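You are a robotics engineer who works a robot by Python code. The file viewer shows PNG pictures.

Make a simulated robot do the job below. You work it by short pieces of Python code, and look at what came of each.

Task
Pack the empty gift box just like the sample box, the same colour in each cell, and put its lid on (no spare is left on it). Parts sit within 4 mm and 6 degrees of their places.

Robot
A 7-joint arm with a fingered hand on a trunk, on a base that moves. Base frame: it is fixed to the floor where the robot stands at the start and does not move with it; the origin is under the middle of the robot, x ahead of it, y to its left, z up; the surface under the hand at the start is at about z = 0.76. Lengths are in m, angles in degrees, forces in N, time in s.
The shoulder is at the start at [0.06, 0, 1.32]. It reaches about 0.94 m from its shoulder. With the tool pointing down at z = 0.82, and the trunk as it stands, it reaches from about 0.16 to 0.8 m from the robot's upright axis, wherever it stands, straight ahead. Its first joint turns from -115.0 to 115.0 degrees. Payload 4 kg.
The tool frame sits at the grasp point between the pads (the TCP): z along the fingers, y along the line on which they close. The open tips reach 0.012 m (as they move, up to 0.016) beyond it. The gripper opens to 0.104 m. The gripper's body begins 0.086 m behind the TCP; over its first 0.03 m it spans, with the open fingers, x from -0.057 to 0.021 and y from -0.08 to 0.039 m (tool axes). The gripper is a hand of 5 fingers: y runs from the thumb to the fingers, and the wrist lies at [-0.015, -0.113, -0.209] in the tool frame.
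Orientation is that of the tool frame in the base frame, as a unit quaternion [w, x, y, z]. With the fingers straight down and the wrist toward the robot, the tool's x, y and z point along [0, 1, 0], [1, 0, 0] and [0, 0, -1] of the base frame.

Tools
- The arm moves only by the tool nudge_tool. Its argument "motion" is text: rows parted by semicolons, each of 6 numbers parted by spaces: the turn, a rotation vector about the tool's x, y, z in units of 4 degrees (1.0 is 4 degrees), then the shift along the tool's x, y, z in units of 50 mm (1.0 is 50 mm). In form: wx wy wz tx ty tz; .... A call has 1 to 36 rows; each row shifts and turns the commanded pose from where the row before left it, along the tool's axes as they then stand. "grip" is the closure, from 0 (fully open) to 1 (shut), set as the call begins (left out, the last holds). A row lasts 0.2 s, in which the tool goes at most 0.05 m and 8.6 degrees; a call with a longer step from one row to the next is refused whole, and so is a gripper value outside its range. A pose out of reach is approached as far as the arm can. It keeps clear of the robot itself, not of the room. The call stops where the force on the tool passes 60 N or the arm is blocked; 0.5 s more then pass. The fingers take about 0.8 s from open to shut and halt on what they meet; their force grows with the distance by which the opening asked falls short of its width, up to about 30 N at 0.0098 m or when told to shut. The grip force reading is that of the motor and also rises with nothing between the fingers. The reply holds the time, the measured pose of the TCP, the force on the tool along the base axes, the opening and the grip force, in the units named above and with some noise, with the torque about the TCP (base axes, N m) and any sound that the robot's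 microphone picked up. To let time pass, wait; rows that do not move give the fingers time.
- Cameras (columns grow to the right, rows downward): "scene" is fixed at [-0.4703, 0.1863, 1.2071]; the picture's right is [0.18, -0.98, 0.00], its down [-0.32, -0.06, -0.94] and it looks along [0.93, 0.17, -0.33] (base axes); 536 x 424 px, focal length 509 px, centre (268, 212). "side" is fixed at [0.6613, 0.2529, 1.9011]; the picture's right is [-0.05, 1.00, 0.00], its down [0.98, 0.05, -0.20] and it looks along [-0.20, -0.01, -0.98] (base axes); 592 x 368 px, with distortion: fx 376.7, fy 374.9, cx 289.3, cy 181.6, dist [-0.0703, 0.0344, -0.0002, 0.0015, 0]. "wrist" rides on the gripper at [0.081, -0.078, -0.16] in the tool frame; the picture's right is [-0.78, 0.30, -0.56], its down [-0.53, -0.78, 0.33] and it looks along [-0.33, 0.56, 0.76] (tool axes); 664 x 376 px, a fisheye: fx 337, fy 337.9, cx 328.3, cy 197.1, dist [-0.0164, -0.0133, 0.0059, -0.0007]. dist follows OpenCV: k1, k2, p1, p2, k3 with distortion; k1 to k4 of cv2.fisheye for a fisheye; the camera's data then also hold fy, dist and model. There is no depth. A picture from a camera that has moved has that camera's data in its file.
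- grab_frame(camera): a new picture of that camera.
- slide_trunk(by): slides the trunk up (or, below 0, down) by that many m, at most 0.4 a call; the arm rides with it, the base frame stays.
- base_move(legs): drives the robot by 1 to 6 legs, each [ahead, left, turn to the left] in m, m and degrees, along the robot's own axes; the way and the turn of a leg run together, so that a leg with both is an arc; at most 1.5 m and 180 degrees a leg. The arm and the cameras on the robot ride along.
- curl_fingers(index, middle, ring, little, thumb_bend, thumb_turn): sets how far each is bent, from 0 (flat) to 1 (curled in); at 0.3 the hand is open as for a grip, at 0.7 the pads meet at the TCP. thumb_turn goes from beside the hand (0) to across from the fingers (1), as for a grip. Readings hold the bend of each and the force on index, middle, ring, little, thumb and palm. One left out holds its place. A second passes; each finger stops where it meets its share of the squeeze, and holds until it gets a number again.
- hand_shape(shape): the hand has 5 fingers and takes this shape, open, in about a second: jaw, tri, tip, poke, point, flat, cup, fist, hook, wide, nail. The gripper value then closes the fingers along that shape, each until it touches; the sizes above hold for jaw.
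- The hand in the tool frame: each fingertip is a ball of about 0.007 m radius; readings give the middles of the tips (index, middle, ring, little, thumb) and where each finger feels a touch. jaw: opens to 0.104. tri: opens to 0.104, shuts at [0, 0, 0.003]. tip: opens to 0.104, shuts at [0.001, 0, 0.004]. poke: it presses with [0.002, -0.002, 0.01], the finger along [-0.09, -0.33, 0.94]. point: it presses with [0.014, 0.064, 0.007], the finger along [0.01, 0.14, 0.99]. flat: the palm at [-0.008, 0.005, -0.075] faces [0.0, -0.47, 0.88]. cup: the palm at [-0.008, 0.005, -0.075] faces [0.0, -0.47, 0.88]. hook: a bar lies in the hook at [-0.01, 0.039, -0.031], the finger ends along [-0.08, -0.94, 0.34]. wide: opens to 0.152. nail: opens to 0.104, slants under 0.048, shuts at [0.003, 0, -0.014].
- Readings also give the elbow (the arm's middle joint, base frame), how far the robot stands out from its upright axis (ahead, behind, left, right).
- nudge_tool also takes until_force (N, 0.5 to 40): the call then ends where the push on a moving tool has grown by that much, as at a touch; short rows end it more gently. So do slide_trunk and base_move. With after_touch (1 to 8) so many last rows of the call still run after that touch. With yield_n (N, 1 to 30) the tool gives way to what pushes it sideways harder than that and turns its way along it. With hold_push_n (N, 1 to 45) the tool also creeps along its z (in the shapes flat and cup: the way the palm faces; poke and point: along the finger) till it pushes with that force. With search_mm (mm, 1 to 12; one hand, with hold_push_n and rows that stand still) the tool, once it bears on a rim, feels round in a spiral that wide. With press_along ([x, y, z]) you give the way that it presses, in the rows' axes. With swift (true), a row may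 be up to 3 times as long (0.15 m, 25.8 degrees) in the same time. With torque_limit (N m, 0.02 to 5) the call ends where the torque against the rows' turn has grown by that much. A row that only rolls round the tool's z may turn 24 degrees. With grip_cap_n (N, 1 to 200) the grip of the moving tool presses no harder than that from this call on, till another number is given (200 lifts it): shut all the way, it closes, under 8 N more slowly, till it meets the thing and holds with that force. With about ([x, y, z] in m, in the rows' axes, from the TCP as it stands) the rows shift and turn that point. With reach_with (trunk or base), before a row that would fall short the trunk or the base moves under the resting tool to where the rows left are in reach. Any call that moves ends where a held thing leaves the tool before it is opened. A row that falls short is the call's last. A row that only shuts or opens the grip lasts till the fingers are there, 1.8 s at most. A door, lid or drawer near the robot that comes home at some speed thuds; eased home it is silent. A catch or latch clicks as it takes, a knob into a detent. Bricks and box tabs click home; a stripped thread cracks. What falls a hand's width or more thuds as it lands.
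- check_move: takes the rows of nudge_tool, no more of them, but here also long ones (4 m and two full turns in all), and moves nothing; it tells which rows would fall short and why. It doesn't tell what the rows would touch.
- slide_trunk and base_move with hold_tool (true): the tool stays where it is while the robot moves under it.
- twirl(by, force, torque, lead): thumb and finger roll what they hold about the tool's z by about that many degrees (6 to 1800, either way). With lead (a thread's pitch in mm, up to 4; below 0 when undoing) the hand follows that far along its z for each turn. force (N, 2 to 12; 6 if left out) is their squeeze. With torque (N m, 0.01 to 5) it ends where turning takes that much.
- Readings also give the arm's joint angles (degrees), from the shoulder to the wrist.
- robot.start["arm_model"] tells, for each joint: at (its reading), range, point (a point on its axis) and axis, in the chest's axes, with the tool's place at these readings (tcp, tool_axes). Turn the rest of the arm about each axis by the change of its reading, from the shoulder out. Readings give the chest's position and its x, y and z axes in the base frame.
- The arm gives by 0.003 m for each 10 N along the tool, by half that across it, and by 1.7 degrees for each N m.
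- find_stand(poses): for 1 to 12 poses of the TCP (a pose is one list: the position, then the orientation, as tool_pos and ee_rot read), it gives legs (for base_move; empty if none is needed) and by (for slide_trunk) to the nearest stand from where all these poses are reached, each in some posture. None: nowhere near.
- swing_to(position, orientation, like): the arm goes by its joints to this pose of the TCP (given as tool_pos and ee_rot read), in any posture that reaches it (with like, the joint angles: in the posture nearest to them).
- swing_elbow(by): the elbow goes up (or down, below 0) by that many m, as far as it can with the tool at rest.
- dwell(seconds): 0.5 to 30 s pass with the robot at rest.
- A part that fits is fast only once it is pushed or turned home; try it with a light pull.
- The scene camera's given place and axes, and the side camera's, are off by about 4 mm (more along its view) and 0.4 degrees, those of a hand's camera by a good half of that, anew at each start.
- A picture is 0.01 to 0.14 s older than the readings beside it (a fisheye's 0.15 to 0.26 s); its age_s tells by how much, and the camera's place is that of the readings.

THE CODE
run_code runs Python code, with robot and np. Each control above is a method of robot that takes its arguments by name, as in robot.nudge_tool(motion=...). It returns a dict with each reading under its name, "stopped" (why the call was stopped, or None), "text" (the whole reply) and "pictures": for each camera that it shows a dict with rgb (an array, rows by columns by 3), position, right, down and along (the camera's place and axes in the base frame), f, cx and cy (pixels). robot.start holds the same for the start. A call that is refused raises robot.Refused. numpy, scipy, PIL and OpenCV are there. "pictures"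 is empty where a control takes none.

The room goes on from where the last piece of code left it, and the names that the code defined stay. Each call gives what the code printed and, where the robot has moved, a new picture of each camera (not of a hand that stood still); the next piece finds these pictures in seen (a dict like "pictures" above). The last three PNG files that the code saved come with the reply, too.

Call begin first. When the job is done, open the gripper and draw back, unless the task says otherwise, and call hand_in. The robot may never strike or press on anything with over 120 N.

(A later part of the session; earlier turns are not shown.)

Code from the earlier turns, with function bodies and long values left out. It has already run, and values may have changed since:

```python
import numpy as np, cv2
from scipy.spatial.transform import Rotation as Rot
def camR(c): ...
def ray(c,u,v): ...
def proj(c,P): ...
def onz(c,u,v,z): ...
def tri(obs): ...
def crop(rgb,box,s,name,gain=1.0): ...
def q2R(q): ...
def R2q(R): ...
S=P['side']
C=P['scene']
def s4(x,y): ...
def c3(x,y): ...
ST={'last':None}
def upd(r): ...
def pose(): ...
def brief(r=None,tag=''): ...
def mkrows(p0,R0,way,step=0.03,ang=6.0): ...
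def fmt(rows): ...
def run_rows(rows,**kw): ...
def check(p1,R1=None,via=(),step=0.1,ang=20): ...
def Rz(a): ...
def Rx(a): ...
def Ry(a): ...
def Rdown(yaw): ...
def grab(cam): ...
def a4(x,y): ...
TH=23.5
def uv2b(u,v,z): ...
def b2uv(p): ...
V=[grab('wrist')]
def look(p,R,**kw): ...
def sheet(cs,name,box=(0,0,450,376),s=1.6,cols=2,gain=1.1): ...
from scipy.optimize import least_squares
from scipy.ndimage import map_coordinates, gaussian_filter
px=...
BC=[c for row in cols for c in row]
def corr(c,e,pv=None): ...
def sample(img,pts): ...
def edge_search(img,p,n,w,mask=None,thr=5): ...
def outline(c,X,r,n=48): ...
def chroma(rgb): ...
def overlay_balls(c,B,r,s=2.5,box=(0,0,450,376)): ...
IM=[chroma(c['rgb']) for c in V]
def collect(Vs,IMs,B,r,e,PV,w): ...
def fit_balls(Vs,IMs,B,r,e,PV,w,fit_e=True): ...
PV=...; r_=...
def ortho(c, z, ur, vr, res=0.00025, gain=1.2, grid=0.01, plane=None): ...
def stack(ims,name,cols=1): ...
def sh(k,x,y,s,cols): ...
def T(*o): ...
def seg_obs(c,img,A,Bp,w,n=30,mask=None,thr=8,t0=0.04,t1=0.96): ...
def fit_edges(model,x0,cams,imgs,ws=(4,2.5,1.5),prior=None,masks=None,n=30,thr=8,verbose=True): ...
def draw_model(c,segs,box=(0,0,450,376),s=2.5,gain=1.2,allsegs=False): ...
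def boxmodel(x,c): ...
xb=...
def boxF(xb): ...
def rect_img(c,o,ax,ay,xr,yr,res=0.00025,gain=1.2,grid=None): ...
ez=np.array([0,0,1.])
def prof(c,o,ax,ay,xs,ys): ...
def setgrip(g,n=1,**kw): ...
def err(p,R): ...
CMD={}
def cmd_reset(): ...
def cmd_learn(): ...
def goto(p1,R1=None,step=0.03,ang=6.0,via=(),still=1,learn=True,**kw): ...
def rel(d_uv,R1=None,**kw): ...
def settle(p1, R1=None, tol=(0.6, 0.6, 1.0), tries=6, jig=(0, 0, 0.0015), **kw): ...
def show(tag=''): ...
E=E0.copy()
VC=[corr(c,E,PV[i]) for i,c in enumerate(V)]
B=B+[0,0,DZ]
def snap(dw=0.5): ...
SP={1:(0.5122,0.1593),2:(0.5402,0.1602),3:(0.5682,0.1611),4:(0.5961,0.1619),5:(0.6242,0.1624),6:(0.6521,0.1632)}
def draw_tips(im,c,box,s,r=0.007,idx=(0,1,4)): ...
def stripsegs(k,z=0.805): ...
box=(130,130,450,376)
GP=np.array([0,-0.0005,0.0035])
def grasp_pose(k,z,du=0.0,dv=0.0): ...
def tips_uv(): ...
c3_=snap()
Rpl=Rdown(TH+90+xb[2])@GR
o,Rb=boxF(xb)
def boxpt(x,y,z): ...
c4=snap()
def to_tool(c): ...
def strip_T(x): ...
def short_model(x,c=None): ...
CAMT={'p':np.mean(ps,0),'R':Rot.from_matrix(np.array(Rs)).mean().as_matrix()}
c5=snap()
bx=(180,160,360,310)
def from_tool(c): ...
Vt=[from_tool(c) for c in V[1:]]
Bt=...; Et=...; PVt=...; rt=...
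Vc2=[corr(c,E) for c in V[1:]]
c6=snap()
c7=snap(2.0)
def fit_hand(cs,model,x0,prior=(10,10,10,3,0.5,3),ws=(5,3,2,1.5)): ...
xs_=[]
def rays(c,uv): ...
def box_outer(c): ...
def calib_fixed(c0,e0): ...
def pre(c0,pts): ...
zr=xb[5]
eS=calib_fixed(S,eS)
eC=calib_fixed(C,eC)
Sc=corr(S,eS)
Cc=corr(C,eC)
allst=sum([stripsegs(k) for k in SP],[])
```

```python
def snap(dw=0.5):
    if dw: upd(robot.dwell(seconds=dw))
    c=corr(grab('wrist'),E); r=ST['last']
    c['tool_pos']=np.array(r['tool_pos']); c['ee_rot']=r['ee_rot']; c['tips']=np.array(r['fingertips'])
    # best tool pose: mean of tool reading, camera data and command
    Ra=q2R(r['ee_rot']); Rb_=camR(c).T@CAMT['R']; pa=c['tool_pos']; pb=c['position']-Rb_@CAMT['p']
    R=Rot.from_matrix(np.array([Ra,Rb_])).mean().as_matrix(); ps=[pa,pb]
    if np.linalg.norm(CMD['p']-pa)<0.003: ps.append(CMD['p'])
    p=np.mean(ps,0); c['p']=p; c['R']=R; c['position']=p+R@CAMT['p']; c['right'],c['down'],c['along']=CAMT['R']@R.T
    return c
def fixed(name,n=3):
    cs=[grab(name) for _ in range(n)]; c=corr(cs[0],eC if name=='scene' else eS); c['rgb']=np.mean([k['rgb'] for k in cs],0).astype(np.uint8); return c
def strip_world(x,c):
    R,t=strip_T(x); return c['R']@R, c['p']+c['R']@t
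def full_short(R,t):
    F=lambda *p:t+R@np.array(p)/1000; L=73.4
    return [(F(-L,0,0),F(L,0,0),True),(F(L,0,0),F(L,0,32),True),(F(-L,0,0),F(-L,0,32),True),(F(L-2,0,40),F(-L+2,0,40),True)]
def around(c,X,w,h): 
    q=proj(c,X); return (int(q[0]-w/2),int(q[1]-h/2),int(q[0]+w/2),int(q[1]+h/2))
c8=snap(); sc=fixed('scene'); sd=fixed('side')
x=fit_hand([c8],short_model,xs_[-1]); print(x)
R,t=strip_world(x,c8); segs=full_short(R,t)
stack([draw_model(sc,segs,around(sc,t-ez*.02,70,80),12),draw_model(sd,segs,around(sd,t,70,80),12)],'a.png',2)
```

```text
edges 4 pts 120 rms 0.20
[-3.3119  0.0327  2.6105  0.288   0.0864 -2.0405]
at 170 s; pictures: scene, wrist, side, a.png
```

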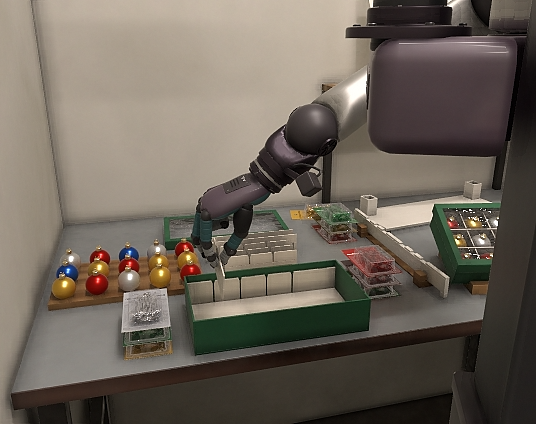

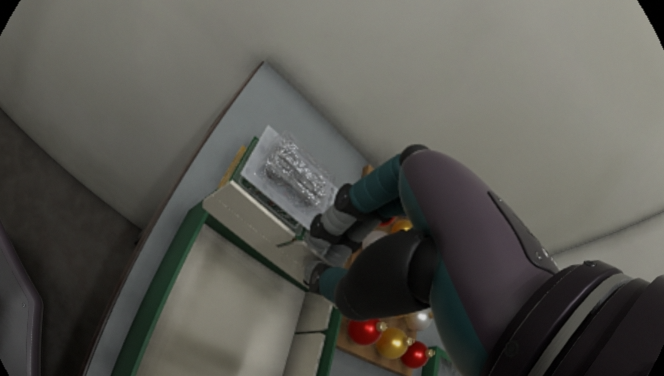

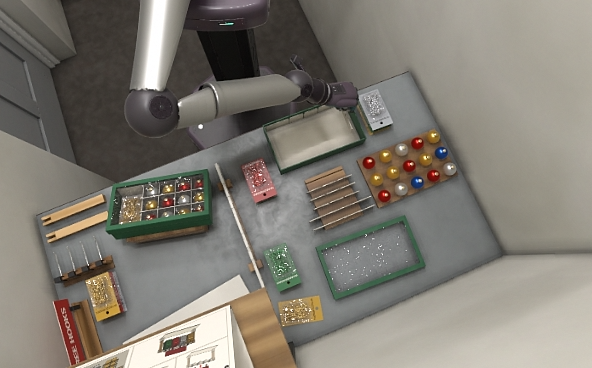

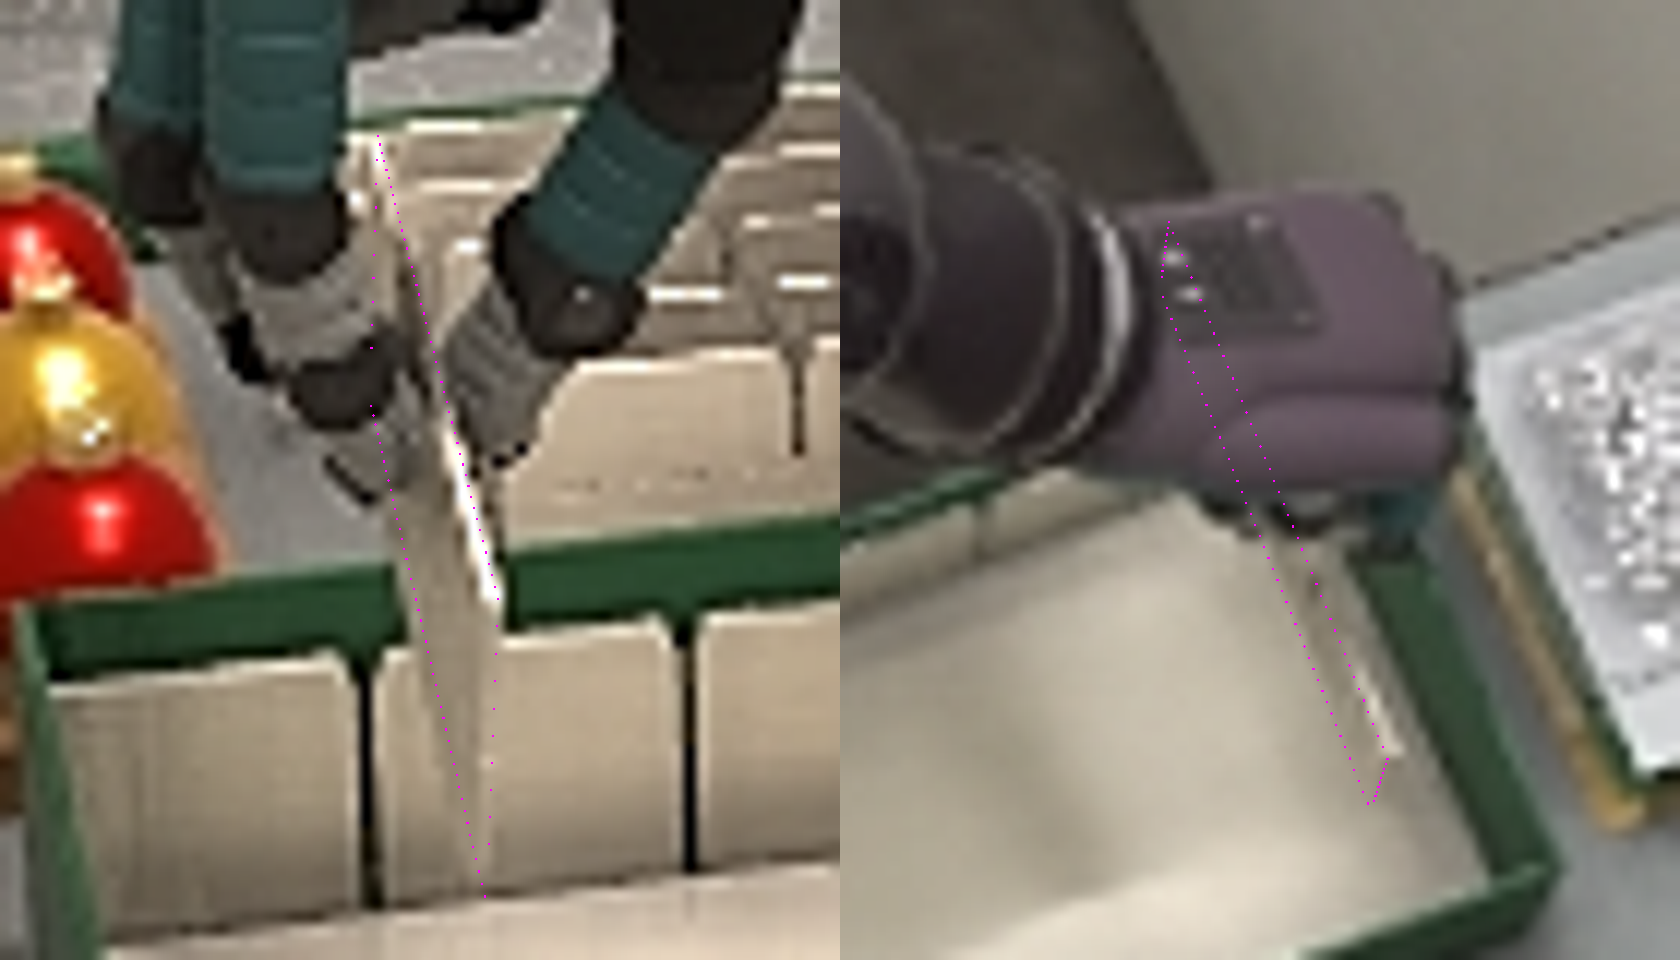

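```python
lib6=r'''
def ridge_obs(c,A,Bp,w=1.6,n=30,thr=14):
    lum=gaussian_filter(c['rgb'].astype(float).mean(2),0.45)
    t=np.linspace(0,1,n); Pp=A+(Bp-A)*t[:,None]; p=proj(c,Pp); d=proj(c,Pp+(Bp-A)*1e-3)-p; d/=np.linalg.norm(d,axis=1)[:,None]; nn=np.stack([-d[:,1],d[:,0]],1)
    s=np.arange(-w,w+.01,0.1); pts=p[:,None]+nn[:,None]*s[None,:,None]
    f=lambda q:map_coordinates(lum,[q[...,1],q[...,0]],order=3,mode='nearest')
    a=f(pts); l=f(pts+nn[:,None]*1.2); r=f(pts-nn[:,None]*1.2); g=a-(l+r)/2
    i=g.argmax(1); ar=np.arange(n); ok=(i>0)&(i<len(s)-1)&((a-np.maximum(l,r))[ar,i]>thr*0.4)&(g[ar,i]>thr)&(a[ar,i]>130)
    return pts[ar,i][ok]
def joint_fit(c,fx,model,ridges,x0,prior=(10,3,10,2,0.7,2),xp=None):
    ct=to_tool(c); img=chroma(c['rgb']); x=np.array(x0,float); xp=np.array(x0,float) if xp is None else np.array(xp,float)
    for w in (4,2.5,1.5,1.5):
        ob=[(si,rays(ct,seg_obs(ct,img,A,Bp,w,int(max(6,np.linalg.norm(Bp-A)/0.0015)),None,6))@camR(ct)) for si,(A,Bp,vis) in enumerate(model(x)) if vis]
        R,t=strip_world(x,c); of=[]
        for cam in fx:
            for a,b in ridges:
                q=ridge_obs(cam,t+R@np.array([a/1000,0,0]),t+R@np.array([b/1000,0,0]),w=min(w*0.6,1.6)+0.2,n=int(abs(a-b)/2))
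                if len(q)>=4: of.append((cam,rays(cam,q)@camR(cam)))
        def res(x):
            ms=model(x); out=[]
            for si,rr in ob:
                if len(rr)==0: continue
                A,Bp,_=ms[si]; n=np.cross(A-ct['position'],Bp-ct['position']); out.append(rr@(n/np.linalg.norm(n))*337*0.5)
            R,t=strip_world(x,c)
            for cam,rr in of:
                n=np.cross(t-cam['position'],R[:,0]); out.append(rr@(n/np.linalg.norm(n))*cam['f'])
            o=np.concatenate(out); o=np.sign(o)*np.sqrt(2*0.3**2*np.log1p((o/0.3)**2/2))
            return np.r_[o,(x-xp)/np.array(prior)*0.7]
        s=least_squares(res,x); x=s.x
    print('  fit',x.round(2),'n',[len(o[1]) for o in ob],[(('side' if o[0].get('model') else 'scene'),len(o[1])) for o in of],'rms %.2f'%np.sqrt(np.mean(s.fun[:-6]**2)))
    return x
def inbox(X): return Rb.T@(X-o)
def report_short(x,c):
    R,t=strip_world(x,c); F=lambda *p:inbox(t+R@np.array(p)/1000)*1000
    print('  near: top',F(73.4,0,0).round(1),'bot',F(73.4,0,40).round(1),' far: top',F(-73.4,0,0).round(1),'bot',F(-73.4,0,40).round(1))
def tool_for(x,Rs,ts):
    R,t=strip_T(x); Rt=Rs@R.T; return ts-Rt@t,Rt
'''
open('lib6.py','w').write(lib6); exec(lib6)
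RS=[(29,72),(-72,-29)]
x=joint_fit(c8,[sc,sd],short_model,RS,x,xp=[-3,0,1,0,0,-0.5]); report_short(x,c8)
SL=[0.0898,0.0418,-0.0062,-0.0542]
Rs_short=Rdown(TH+90+xb[2])
p,R=tool_for(x,Rs_short,boxpt(0,SL[0],0.8225+0.04)); goto(p,R,step=0.008,ang=2); show()
def measure_short(x,name='a.png'):
    c=snap(); sc=fixed('scene'); sd=fixed('side')
    x=joint_fit(c,[sc,sd],short_model,RS,x); report_short(x,c)
    R,t=strip_world(x,c); segs=full_short(R,t)
    stack([draw_model(sc,segs,around(sc,t-ez*.02,70,80),9),draw_model(sd,segs,around(sd,t,70,80),9),draw_model(to_tool(c),short_model(x),(180,150,350,345),3.7,allsegs=True)],name,3)
    return x,c
x,c=measure_short(x)
```

```text
fit [-3.16 -0.24  2.5   0.17  0.56 -1.76] n [30, 21, 32, 6] [('scene', 21), ('scene', 14), ('side', 11)] rms 0.15
  near: top [-92.6  94.1 892.9] bot [-92.3  96.5 852.9]  far: top [ 54.1  87.9 893.4] bot [ 54.3  90.2 853.4]
 uvz [376.7829 265.913  858.5   ] F(uvz) [-0.1 -0.5 -0.7] w 0.0 gf 9.8 ff [3.1, 4.6, 0.0, 0.1, 7.8, 0.0] stop None
    touch: [[0.0104, 0.001, 0.0039], [-0.0094, 0.0002, 0.0034], -, -, [0.0014, -0.0019, 0.0031]]
  fit [-2.36 -0.48  3.13  0.3   0.37 -1.91] n [30, 21, 23, 3] [('scene', 21), ('scene', 14), ('side', 9)] rms 0.15
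  near: top [-73.4  91.  862.6] bot [-73.3  90.6 822.6]  far: top [ 73.4  89.7 862.8] bot [ 73.4  89.2 822.8]
at 172 s; pictures: scene, wrist, side, a.png
```

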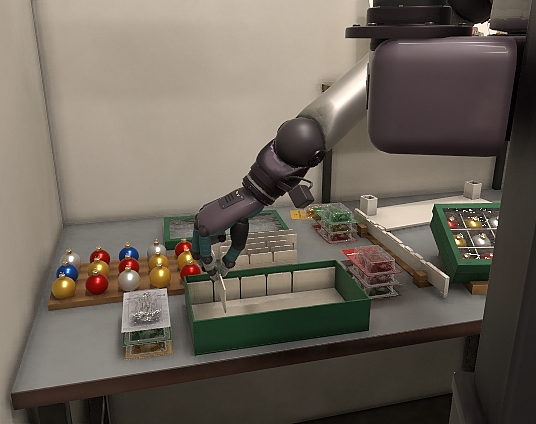

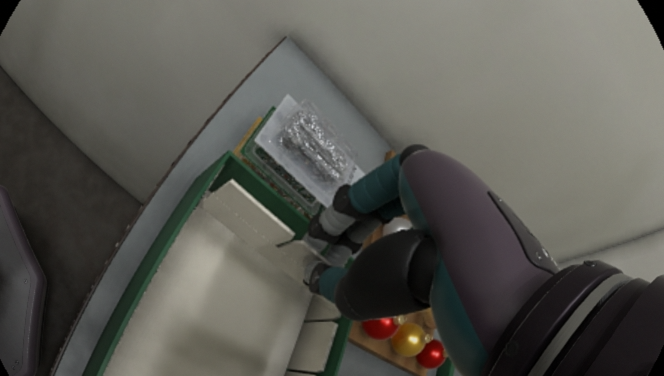

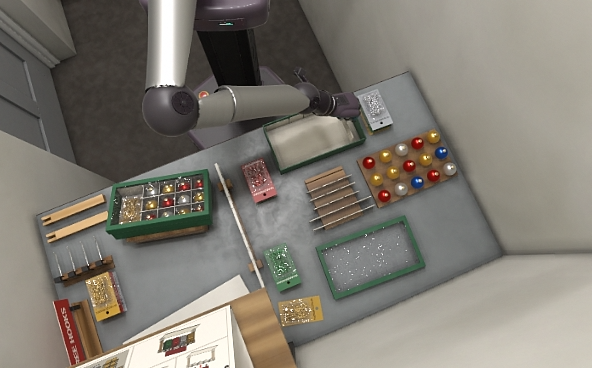

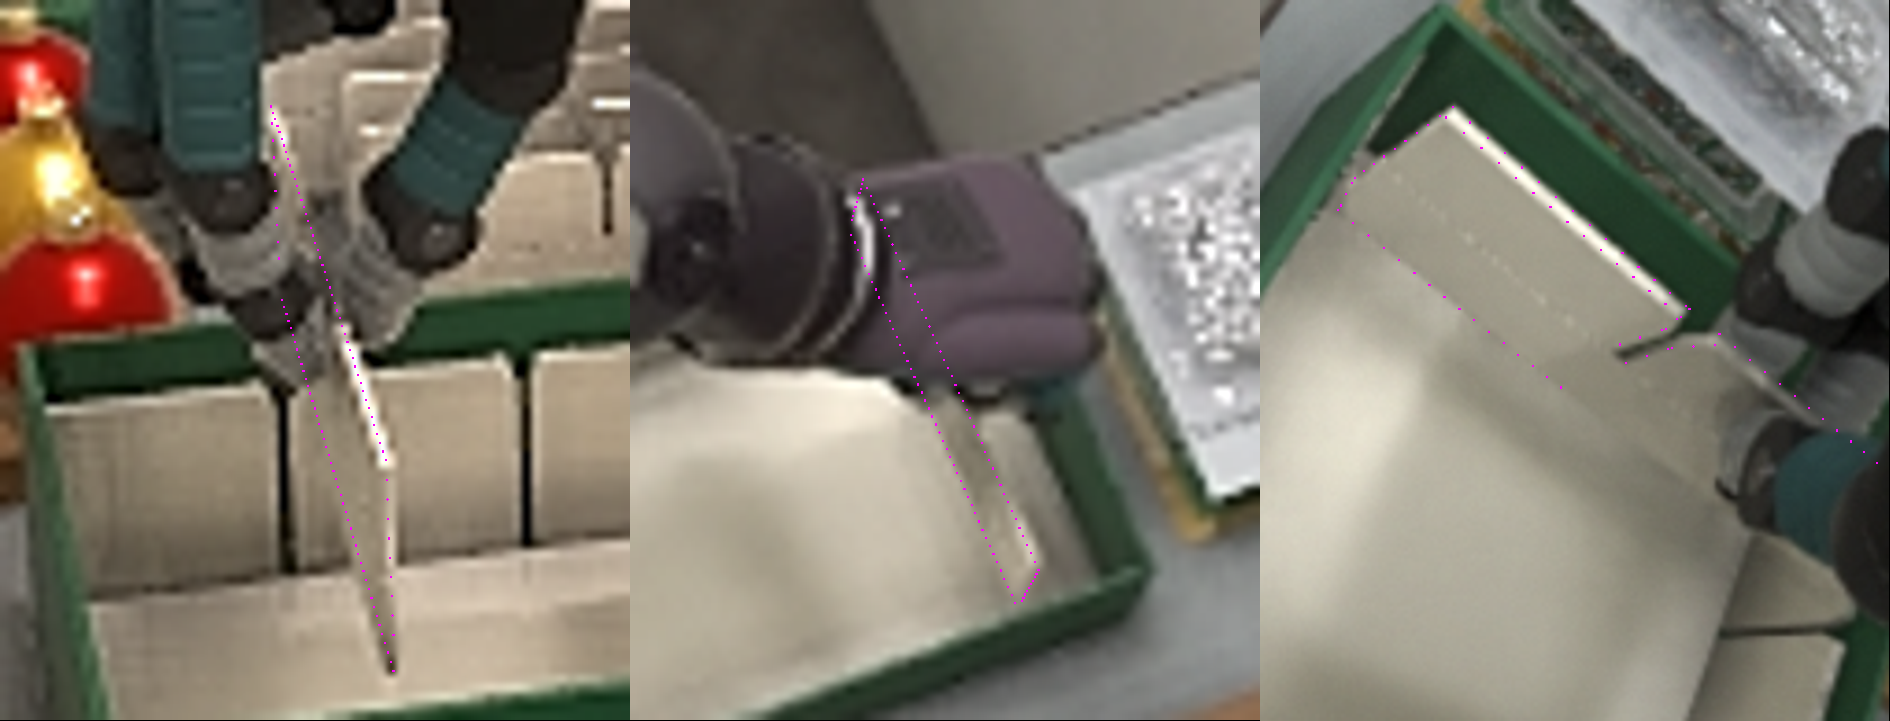

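```python
def lower_short(x,k,zb,uf=3,step=0.002,dx=0,dy=0):
    p,R=tool_for(x,Rs_short,boxpt(dx,SL[k]+dy,zb+0.04)); r=goto(p,R,step=step,ang=1,until_force=uf,still=1); show('zb %.3f'%zb); return r
r=lower_short(x,0,0.808); x,c=measure_short(x,'a.png')
if not r['stopped']:
    r=lower_short(x,0,0.798); x,c=measure_short(x,'b.png')
```

```text
zb 0.808 uvz [375.8778 266.0884 843.7   ] F(uvz) [0.7 0.1 0.7] w 0.0 gf 9.9 ff [3.6, 4.5, 0.1, 0.1, 8.0, 0.0] stop None
    touch: [[0.0085, 0.0012, 0.003], [-0.0087, -0.0002, 0.003], -, -, [-0.0008, -0.0026, 0.0018]]
  fit [-2.34 -0.91  3.69 -0.26  1.42 -1.02] n [30, 17, 25, 6] [('scene', 21), ('scene', 13), ('side', 10)] rms 0.15
  near: top [-73.6  92.2 846.5] bot [-73.2  92.1 806.5]  far: top [ 73.2  90.8 847.9] bot [ 73.6  90.7 807.9]
zb 0.798 uvz [375.1082 264.5693 833.7   ] F(uvz) [-0.   0.2 -0.1] w 0.0 gf 10.7 ff [3.5, 4.4, 0.1, 0.0, 8.0, 0.0] stop None
    touch: [[0.0088, 0.001, 0.0034], [-0.0097, -0.0002, 0.0025], -, -, [0.0003, -0.0021, 0.0034]]
  fit [-2.47 -0.74  3.53 -0.07  0.86 -1.57] n [30, 18, 29, 0] [('scene', 21), ('scene', 11), ('side', 11)] rms 0.14
  near: top [-74.2  89.1 838.2] bot [-74.3  89.1 798.2]  far: top [ 72.6  89.6 837.6] bot [ 72.5  89.6 797.6]
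at 177 s; pictures: scene, wrist, side, a.png, b.png
```

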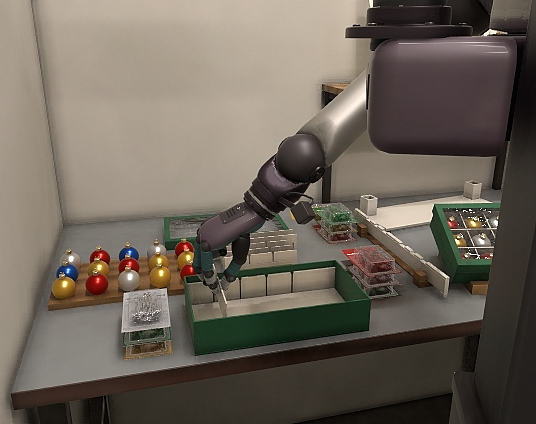

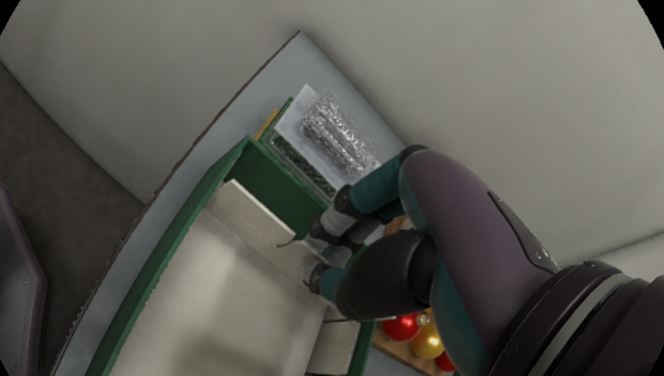

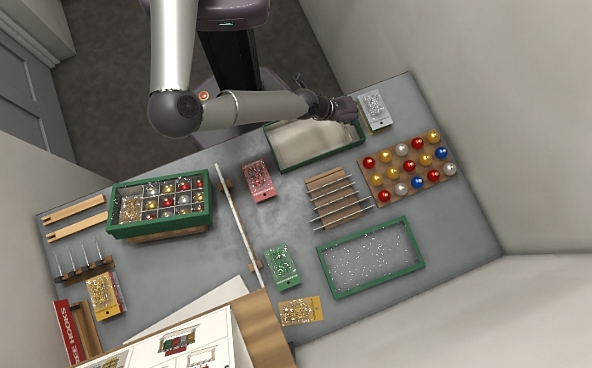

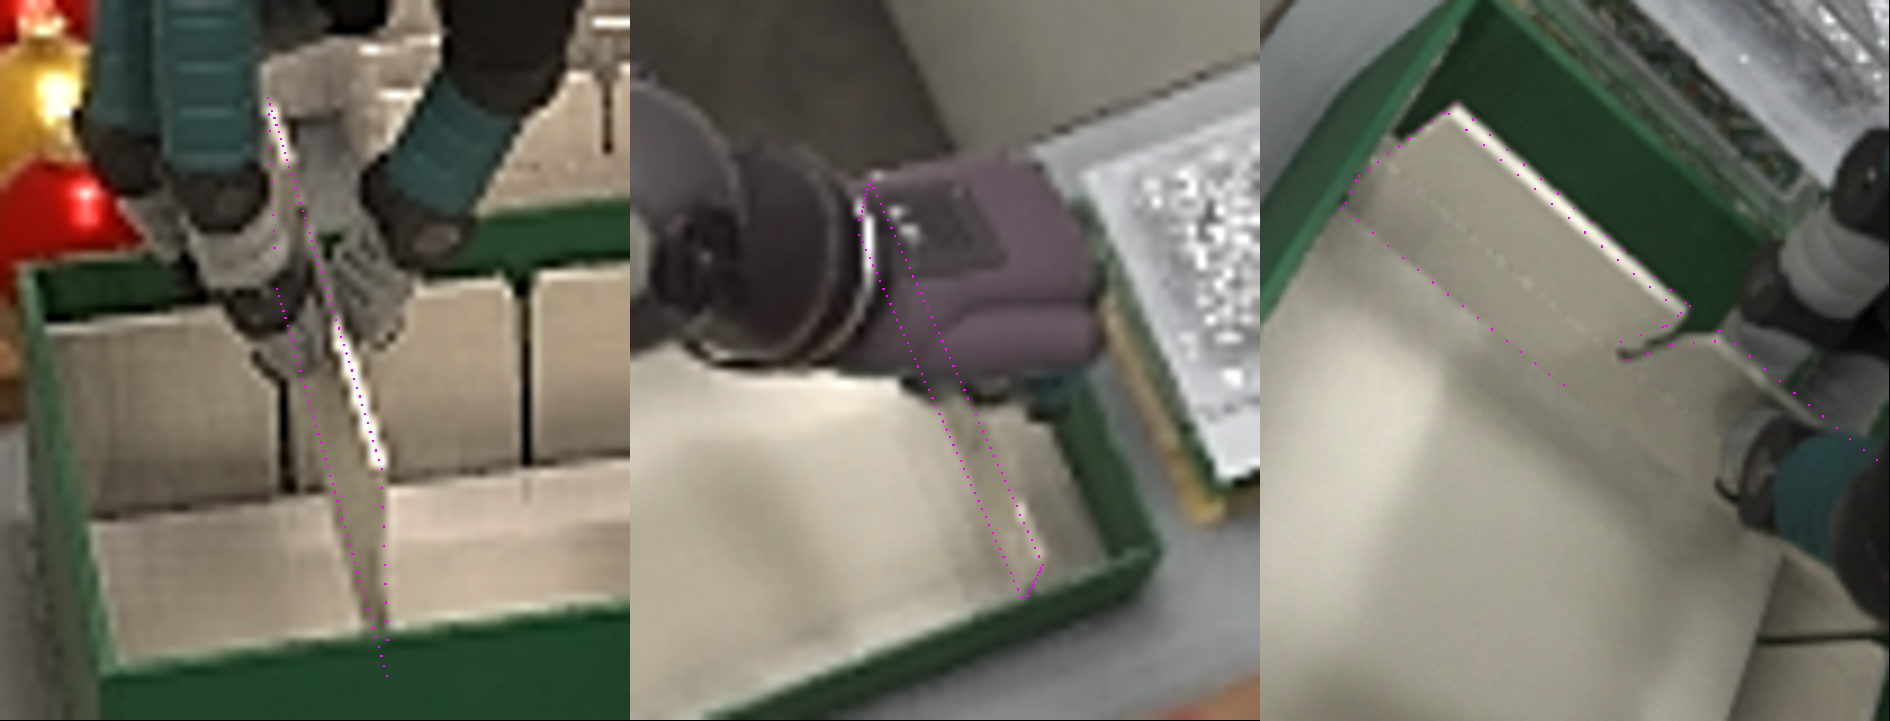

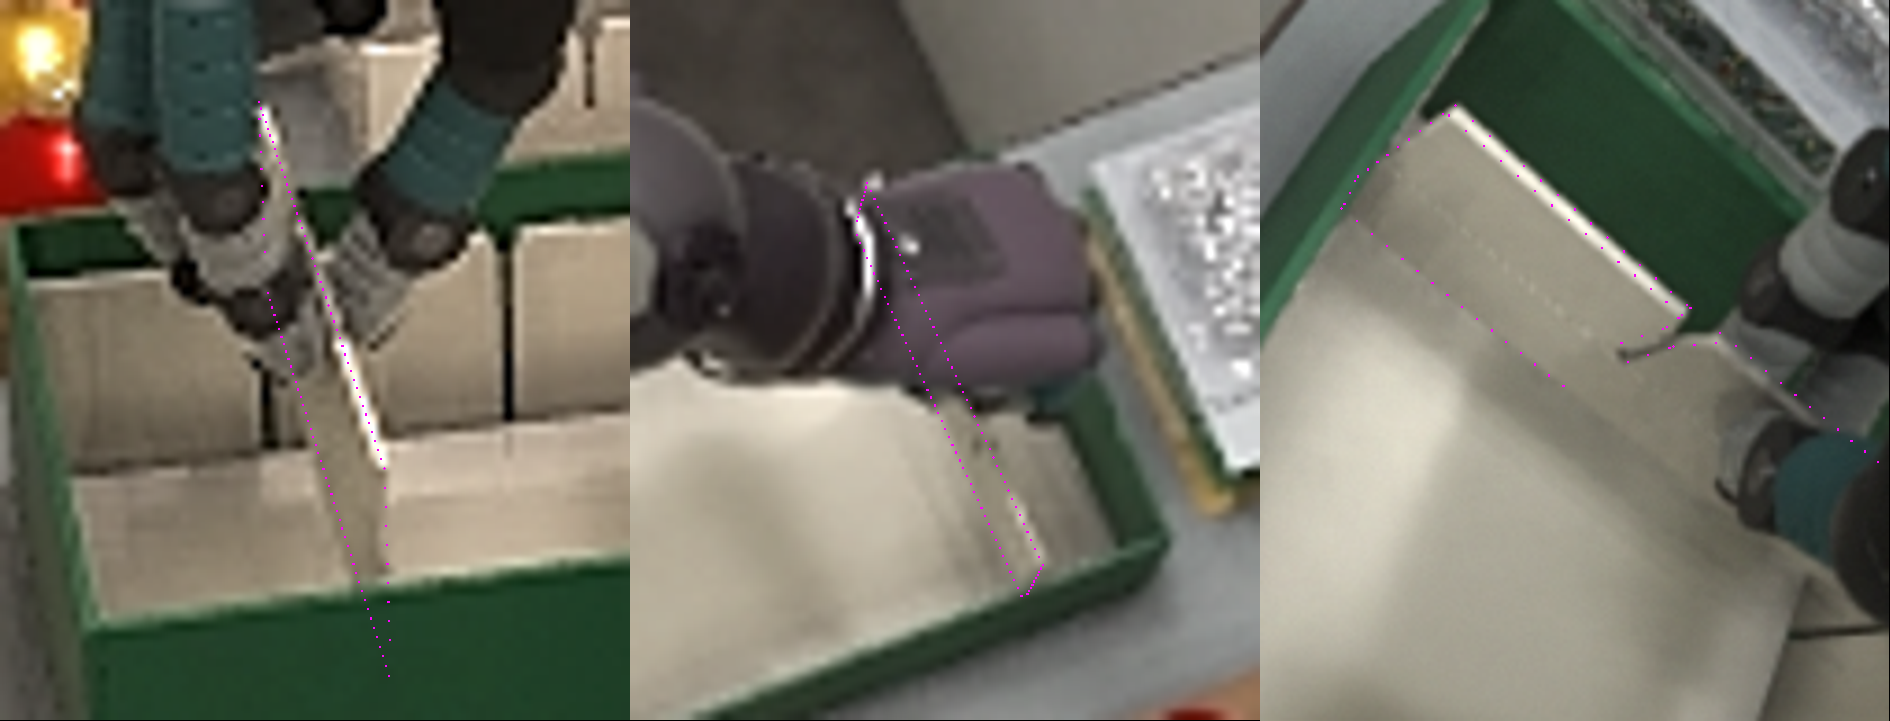

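```python
r=lower_short(x,0,0.782); 
if not r['stopped']:
    r=lower_short(x,0,0.7615,uf=3.5)
x,c=measure_short(x,'b.png')
```

```text
zb 0.782 uvz [375.2438 265.3827 818.2   ] F(uvz) [ 0.  -0.2 -0.3] w 0.0 gf 9.5 ff [3.6, 4.5, 0.0, 0.0, 8.1, 0.0] stop None
    touch: [[0.0089, 0.0009, 0.0025], [-0.0091, 0.0003, 0.0034], -, -, [-0.0006, -0.0026, 0.0027]]
zb 0.761 uvz [374.8451 264.4656 798.3   ] F(uvz) [ 0.1 -0.1  1.2] w 0.0 gf 9.8 ff [3.5, 5.1, 0.1, 0.0, 8.0, 0.0] stop None
    touch: [[0.01, 0.0002, 0.0031], [-0.0087, 0.0006, 0.0031], -, -, [-0.0007, -0.0032, 0.0029]]
  fit [-2.37 -0.78  3.34 -0.47  0.63 -1.16] n [29, 3, 27, 0] [('scene', 10), ('scene', 11)] rms 0.08
  near: top [-73.4  88.9 801.9] bot [-73.5  88.8 761.9]  far: top [ 73.4  89.8 801.4] bot [ 73.3  89.8 761.4]
at 182 s; pictures: scene, wrist, side, b.png
```

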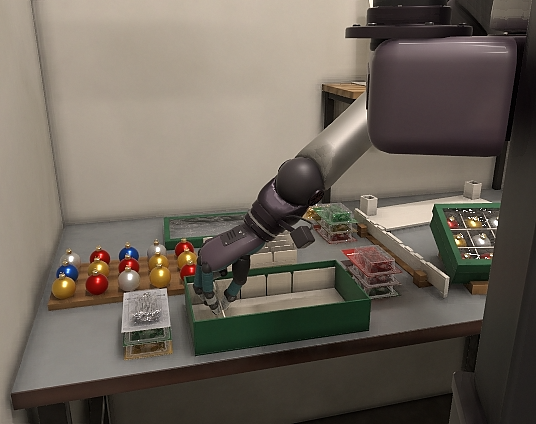

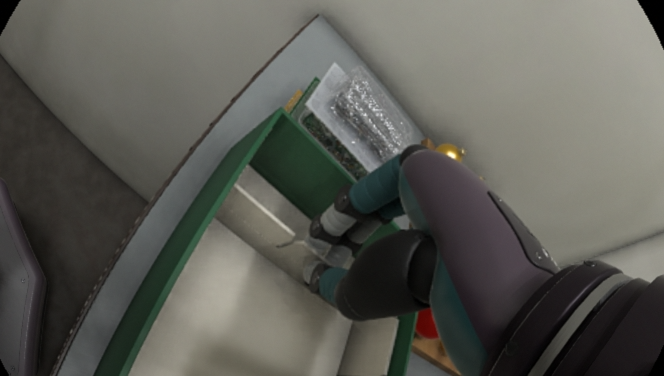

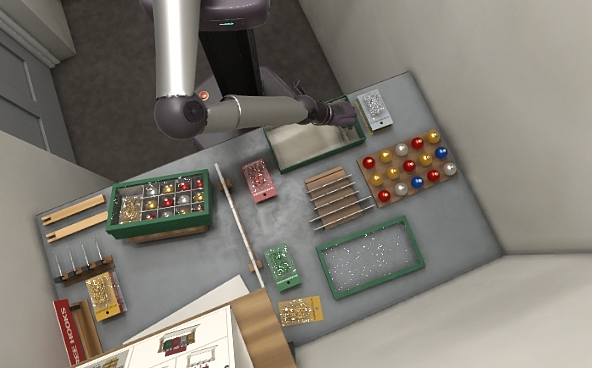

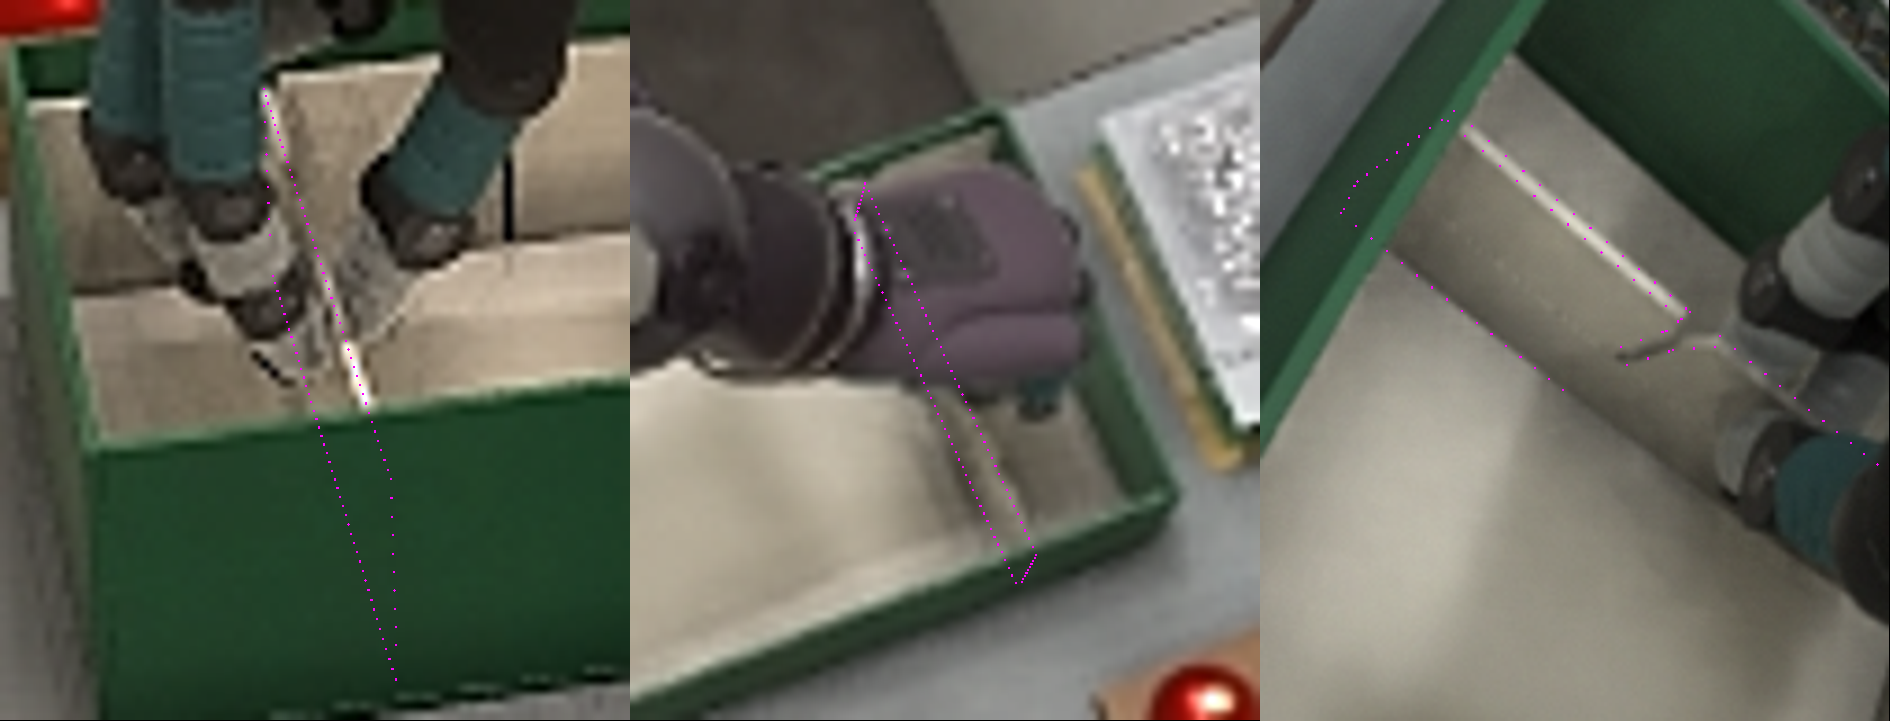

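```python
setgrip(0.9,2); show()
rel([0,0,0.03],step=0.005,until_force=3); show()
goto(uv2b(0.42,0.16,0.89),Rdown(TH+60),step=0.025); ca=snap()
goto(uv2b(0.55,0.09,0.88),Rdown(TH),step=0.025); cb=snap()
def boxsegs():
    return [(boxpt(sx*.074,-.137,xb[5]),boxpt(sx*.074,.137,xb[5]),True) for sx in (1,-1)]+[(boxpt(-.074,sy*.137,xb[5]),boxpt(.074,sy*.137,xb[5]),True) for sy in (1,-1)]+[(boxpt(-.074,y,.8025),boxpt(.074,y,.8025),True) for y in SL]
draw_model(ca,boxsegs(),(0,0,400,376),3.2).save('a.png')
ortho(cb,0.8045,(0.495,0.67),(0.05,0.28),0.0002).save('b.png')
```

```text
uvz [375.4312 263.5565 798.1   ] F(uvz) [0.  0.5 0.5] w 0.0096 gf 0.1 ff [0.0, 0.1, 0.1, 0.0, 0.0, 0.0] stop None
 uvz [375.2119 264.3061 826.9   ] F(uvz) [-0.3  0.6  0.5] w 0.0096 gf 0.1 ff [0.0, 0.0, 0.0, 0.0, 0.2, 0.1] stop None
at 191 s; pictures: scene, wrist, side, a.png, b.png
```

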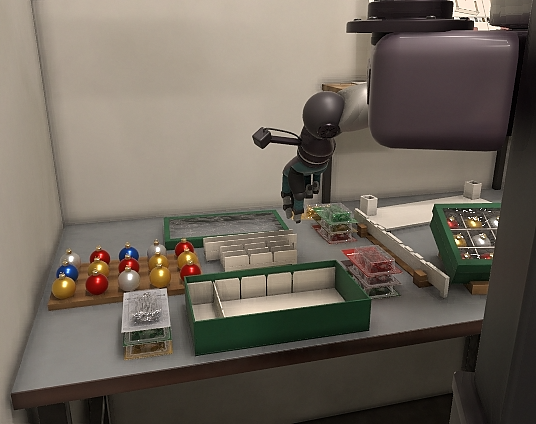

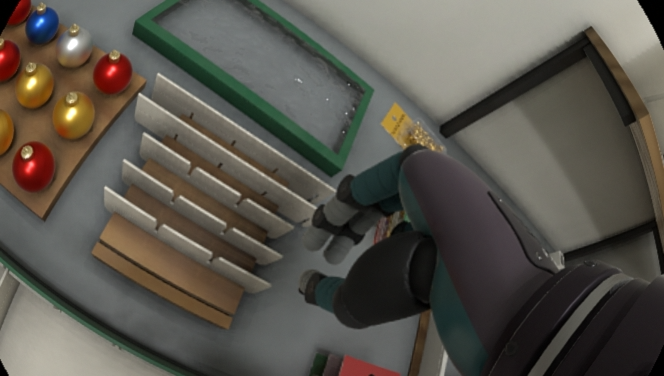

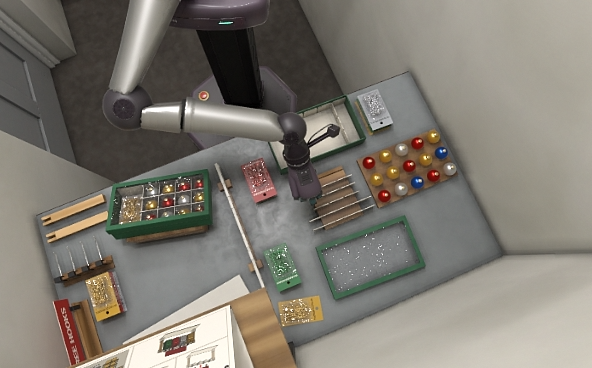

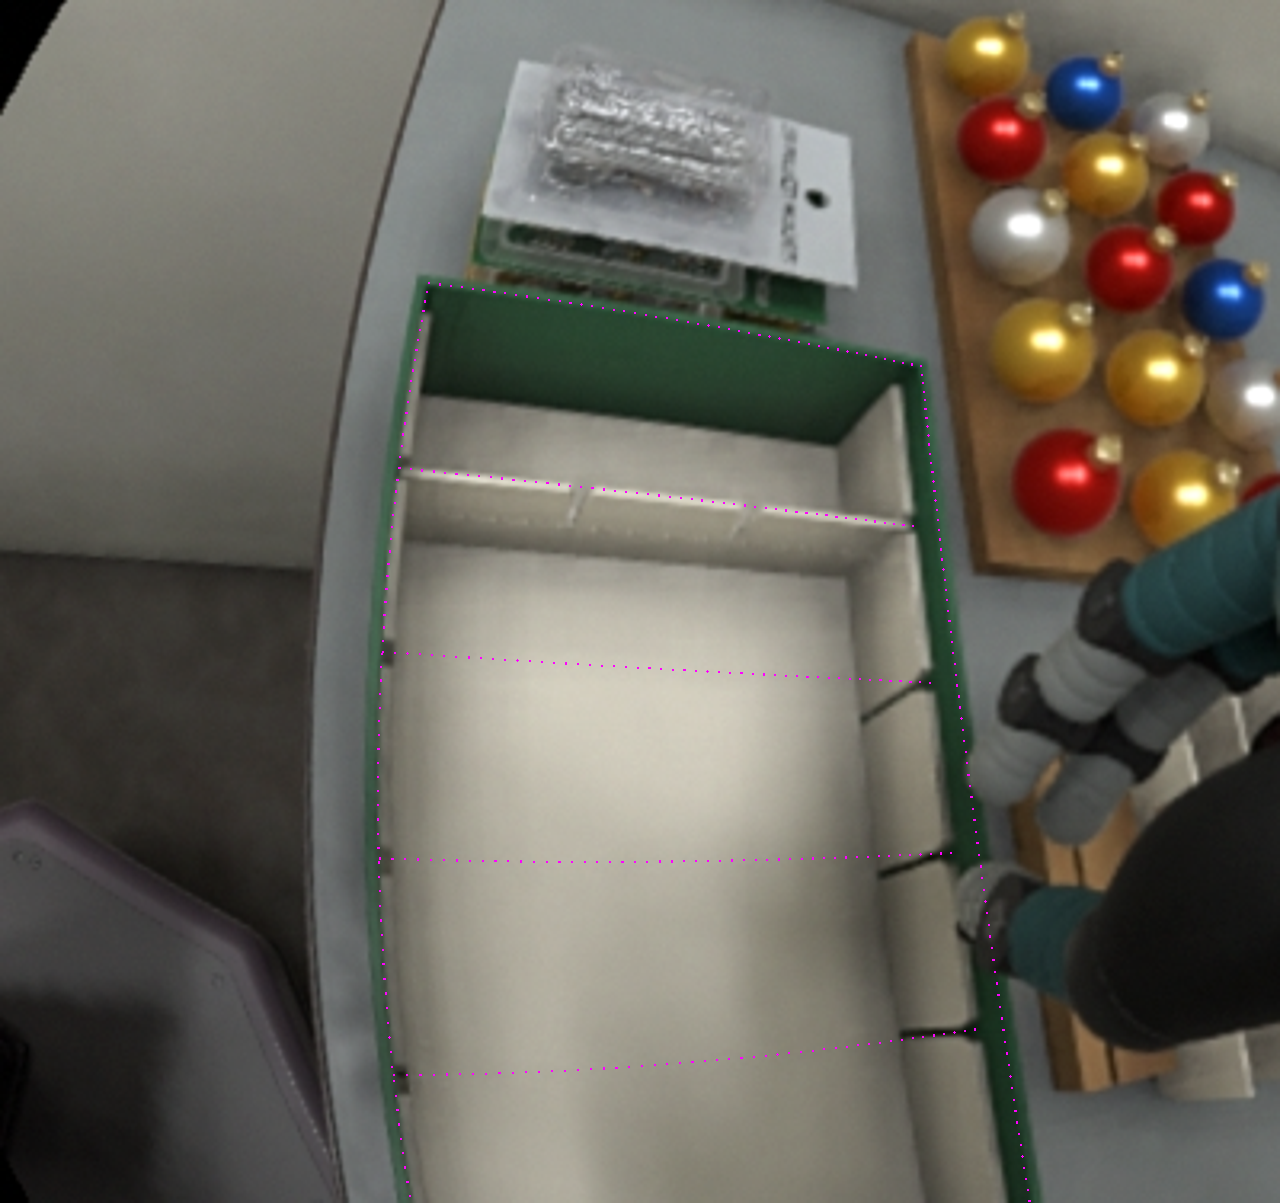

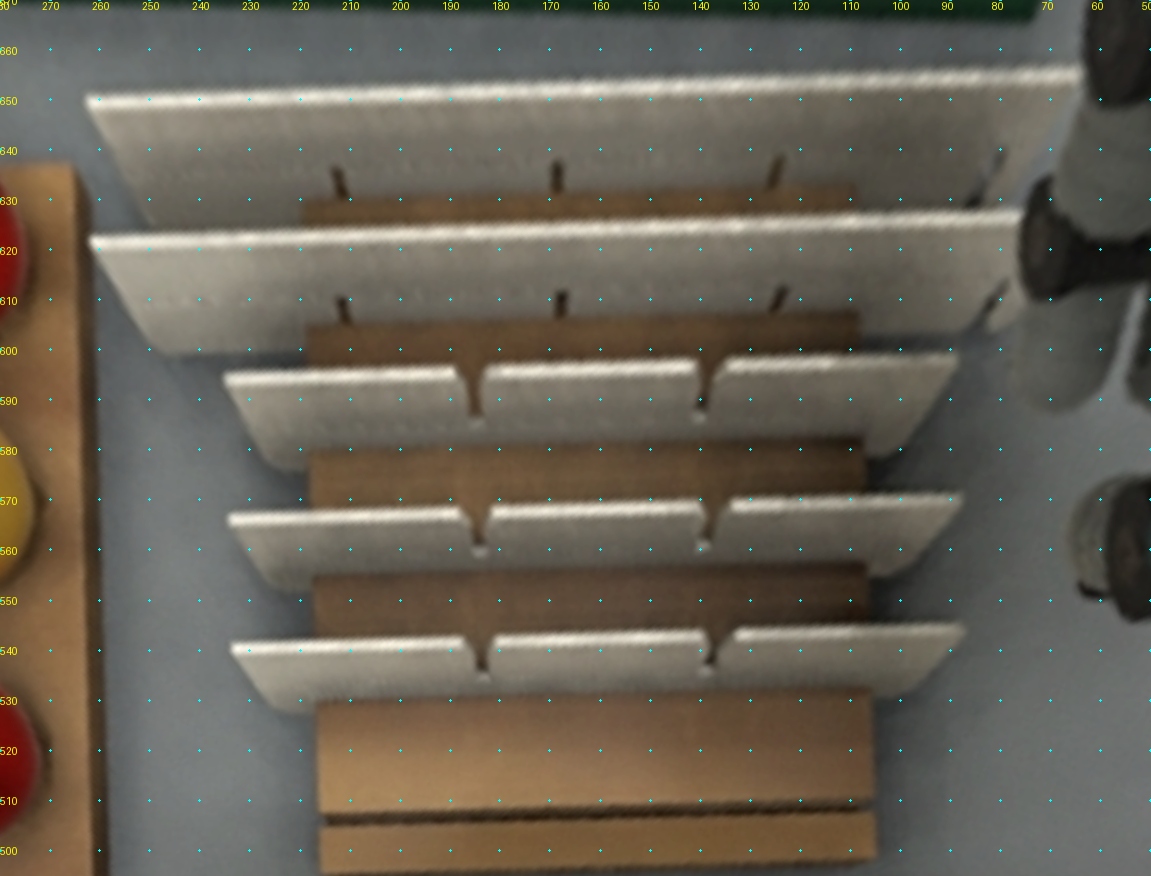

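```python
print(ST['last']['joint angles'],b2uv(ST['last']['elbow']))
upd(robot.swing_elbow(by=0.2)); print(ST['last']['joint angles'],b2uv(ST['last']['elbow'])); cmd_learn()
def pick_strip(k,du=-0.001,dv=0.0,z=0.7985,cap=10):
    setgrip(0.75); setgrip(0.92,2); print('opening',ST['last']['gripper_width'])
    p,R=grasp_pose(k,0.84,du,dv); goto(p,R,step=0.025)
    p,R=grasp_pose(k,0.819,du,dv); goto(p,R,step=0.01); 
    p,R=grasp_pose(k,z,du,dv); r=goto(p,R,step=0.002,until_force=2.5,still=2); show('down'); print(tips_uv().round(1))
    return r
r=pick_strip(2,du=0.0003)
c=snap(); draw_tips(draw_model(c,sum([stripsegs(k) for k in SP],[]),box,3.5),c,box,3.5).save('a.png')
```

```text
[17.9, 113.4, 69.0, 99.3, 24.6, -63.5, -99.7] [ 0.2971 -0.2395  1.1804]
[-8.1, 80.5, 33.9, 99.0, 32.3, -41.9, -52.7] [ 0.3881 -0.1159  1.3813]
opening 0.0083
down uvz [541.5419 162.3238 803.4   ] F(uvz) [0.1 0.2 1.4] w 0.0084 gf 0.0 ff [0.1, 2.0, 0.0, 0.0, 0.0, 0.0] stop None
    touch: [-, [-0.0066, 0.0256, 0.0013], -, -, -]
[[552.7 171.1 799.1]
 [552.9 152.7 802.6]
 [530.6 160.8 799.8]]
at 200 s; pictures: scene, wrist, side, a.png
```

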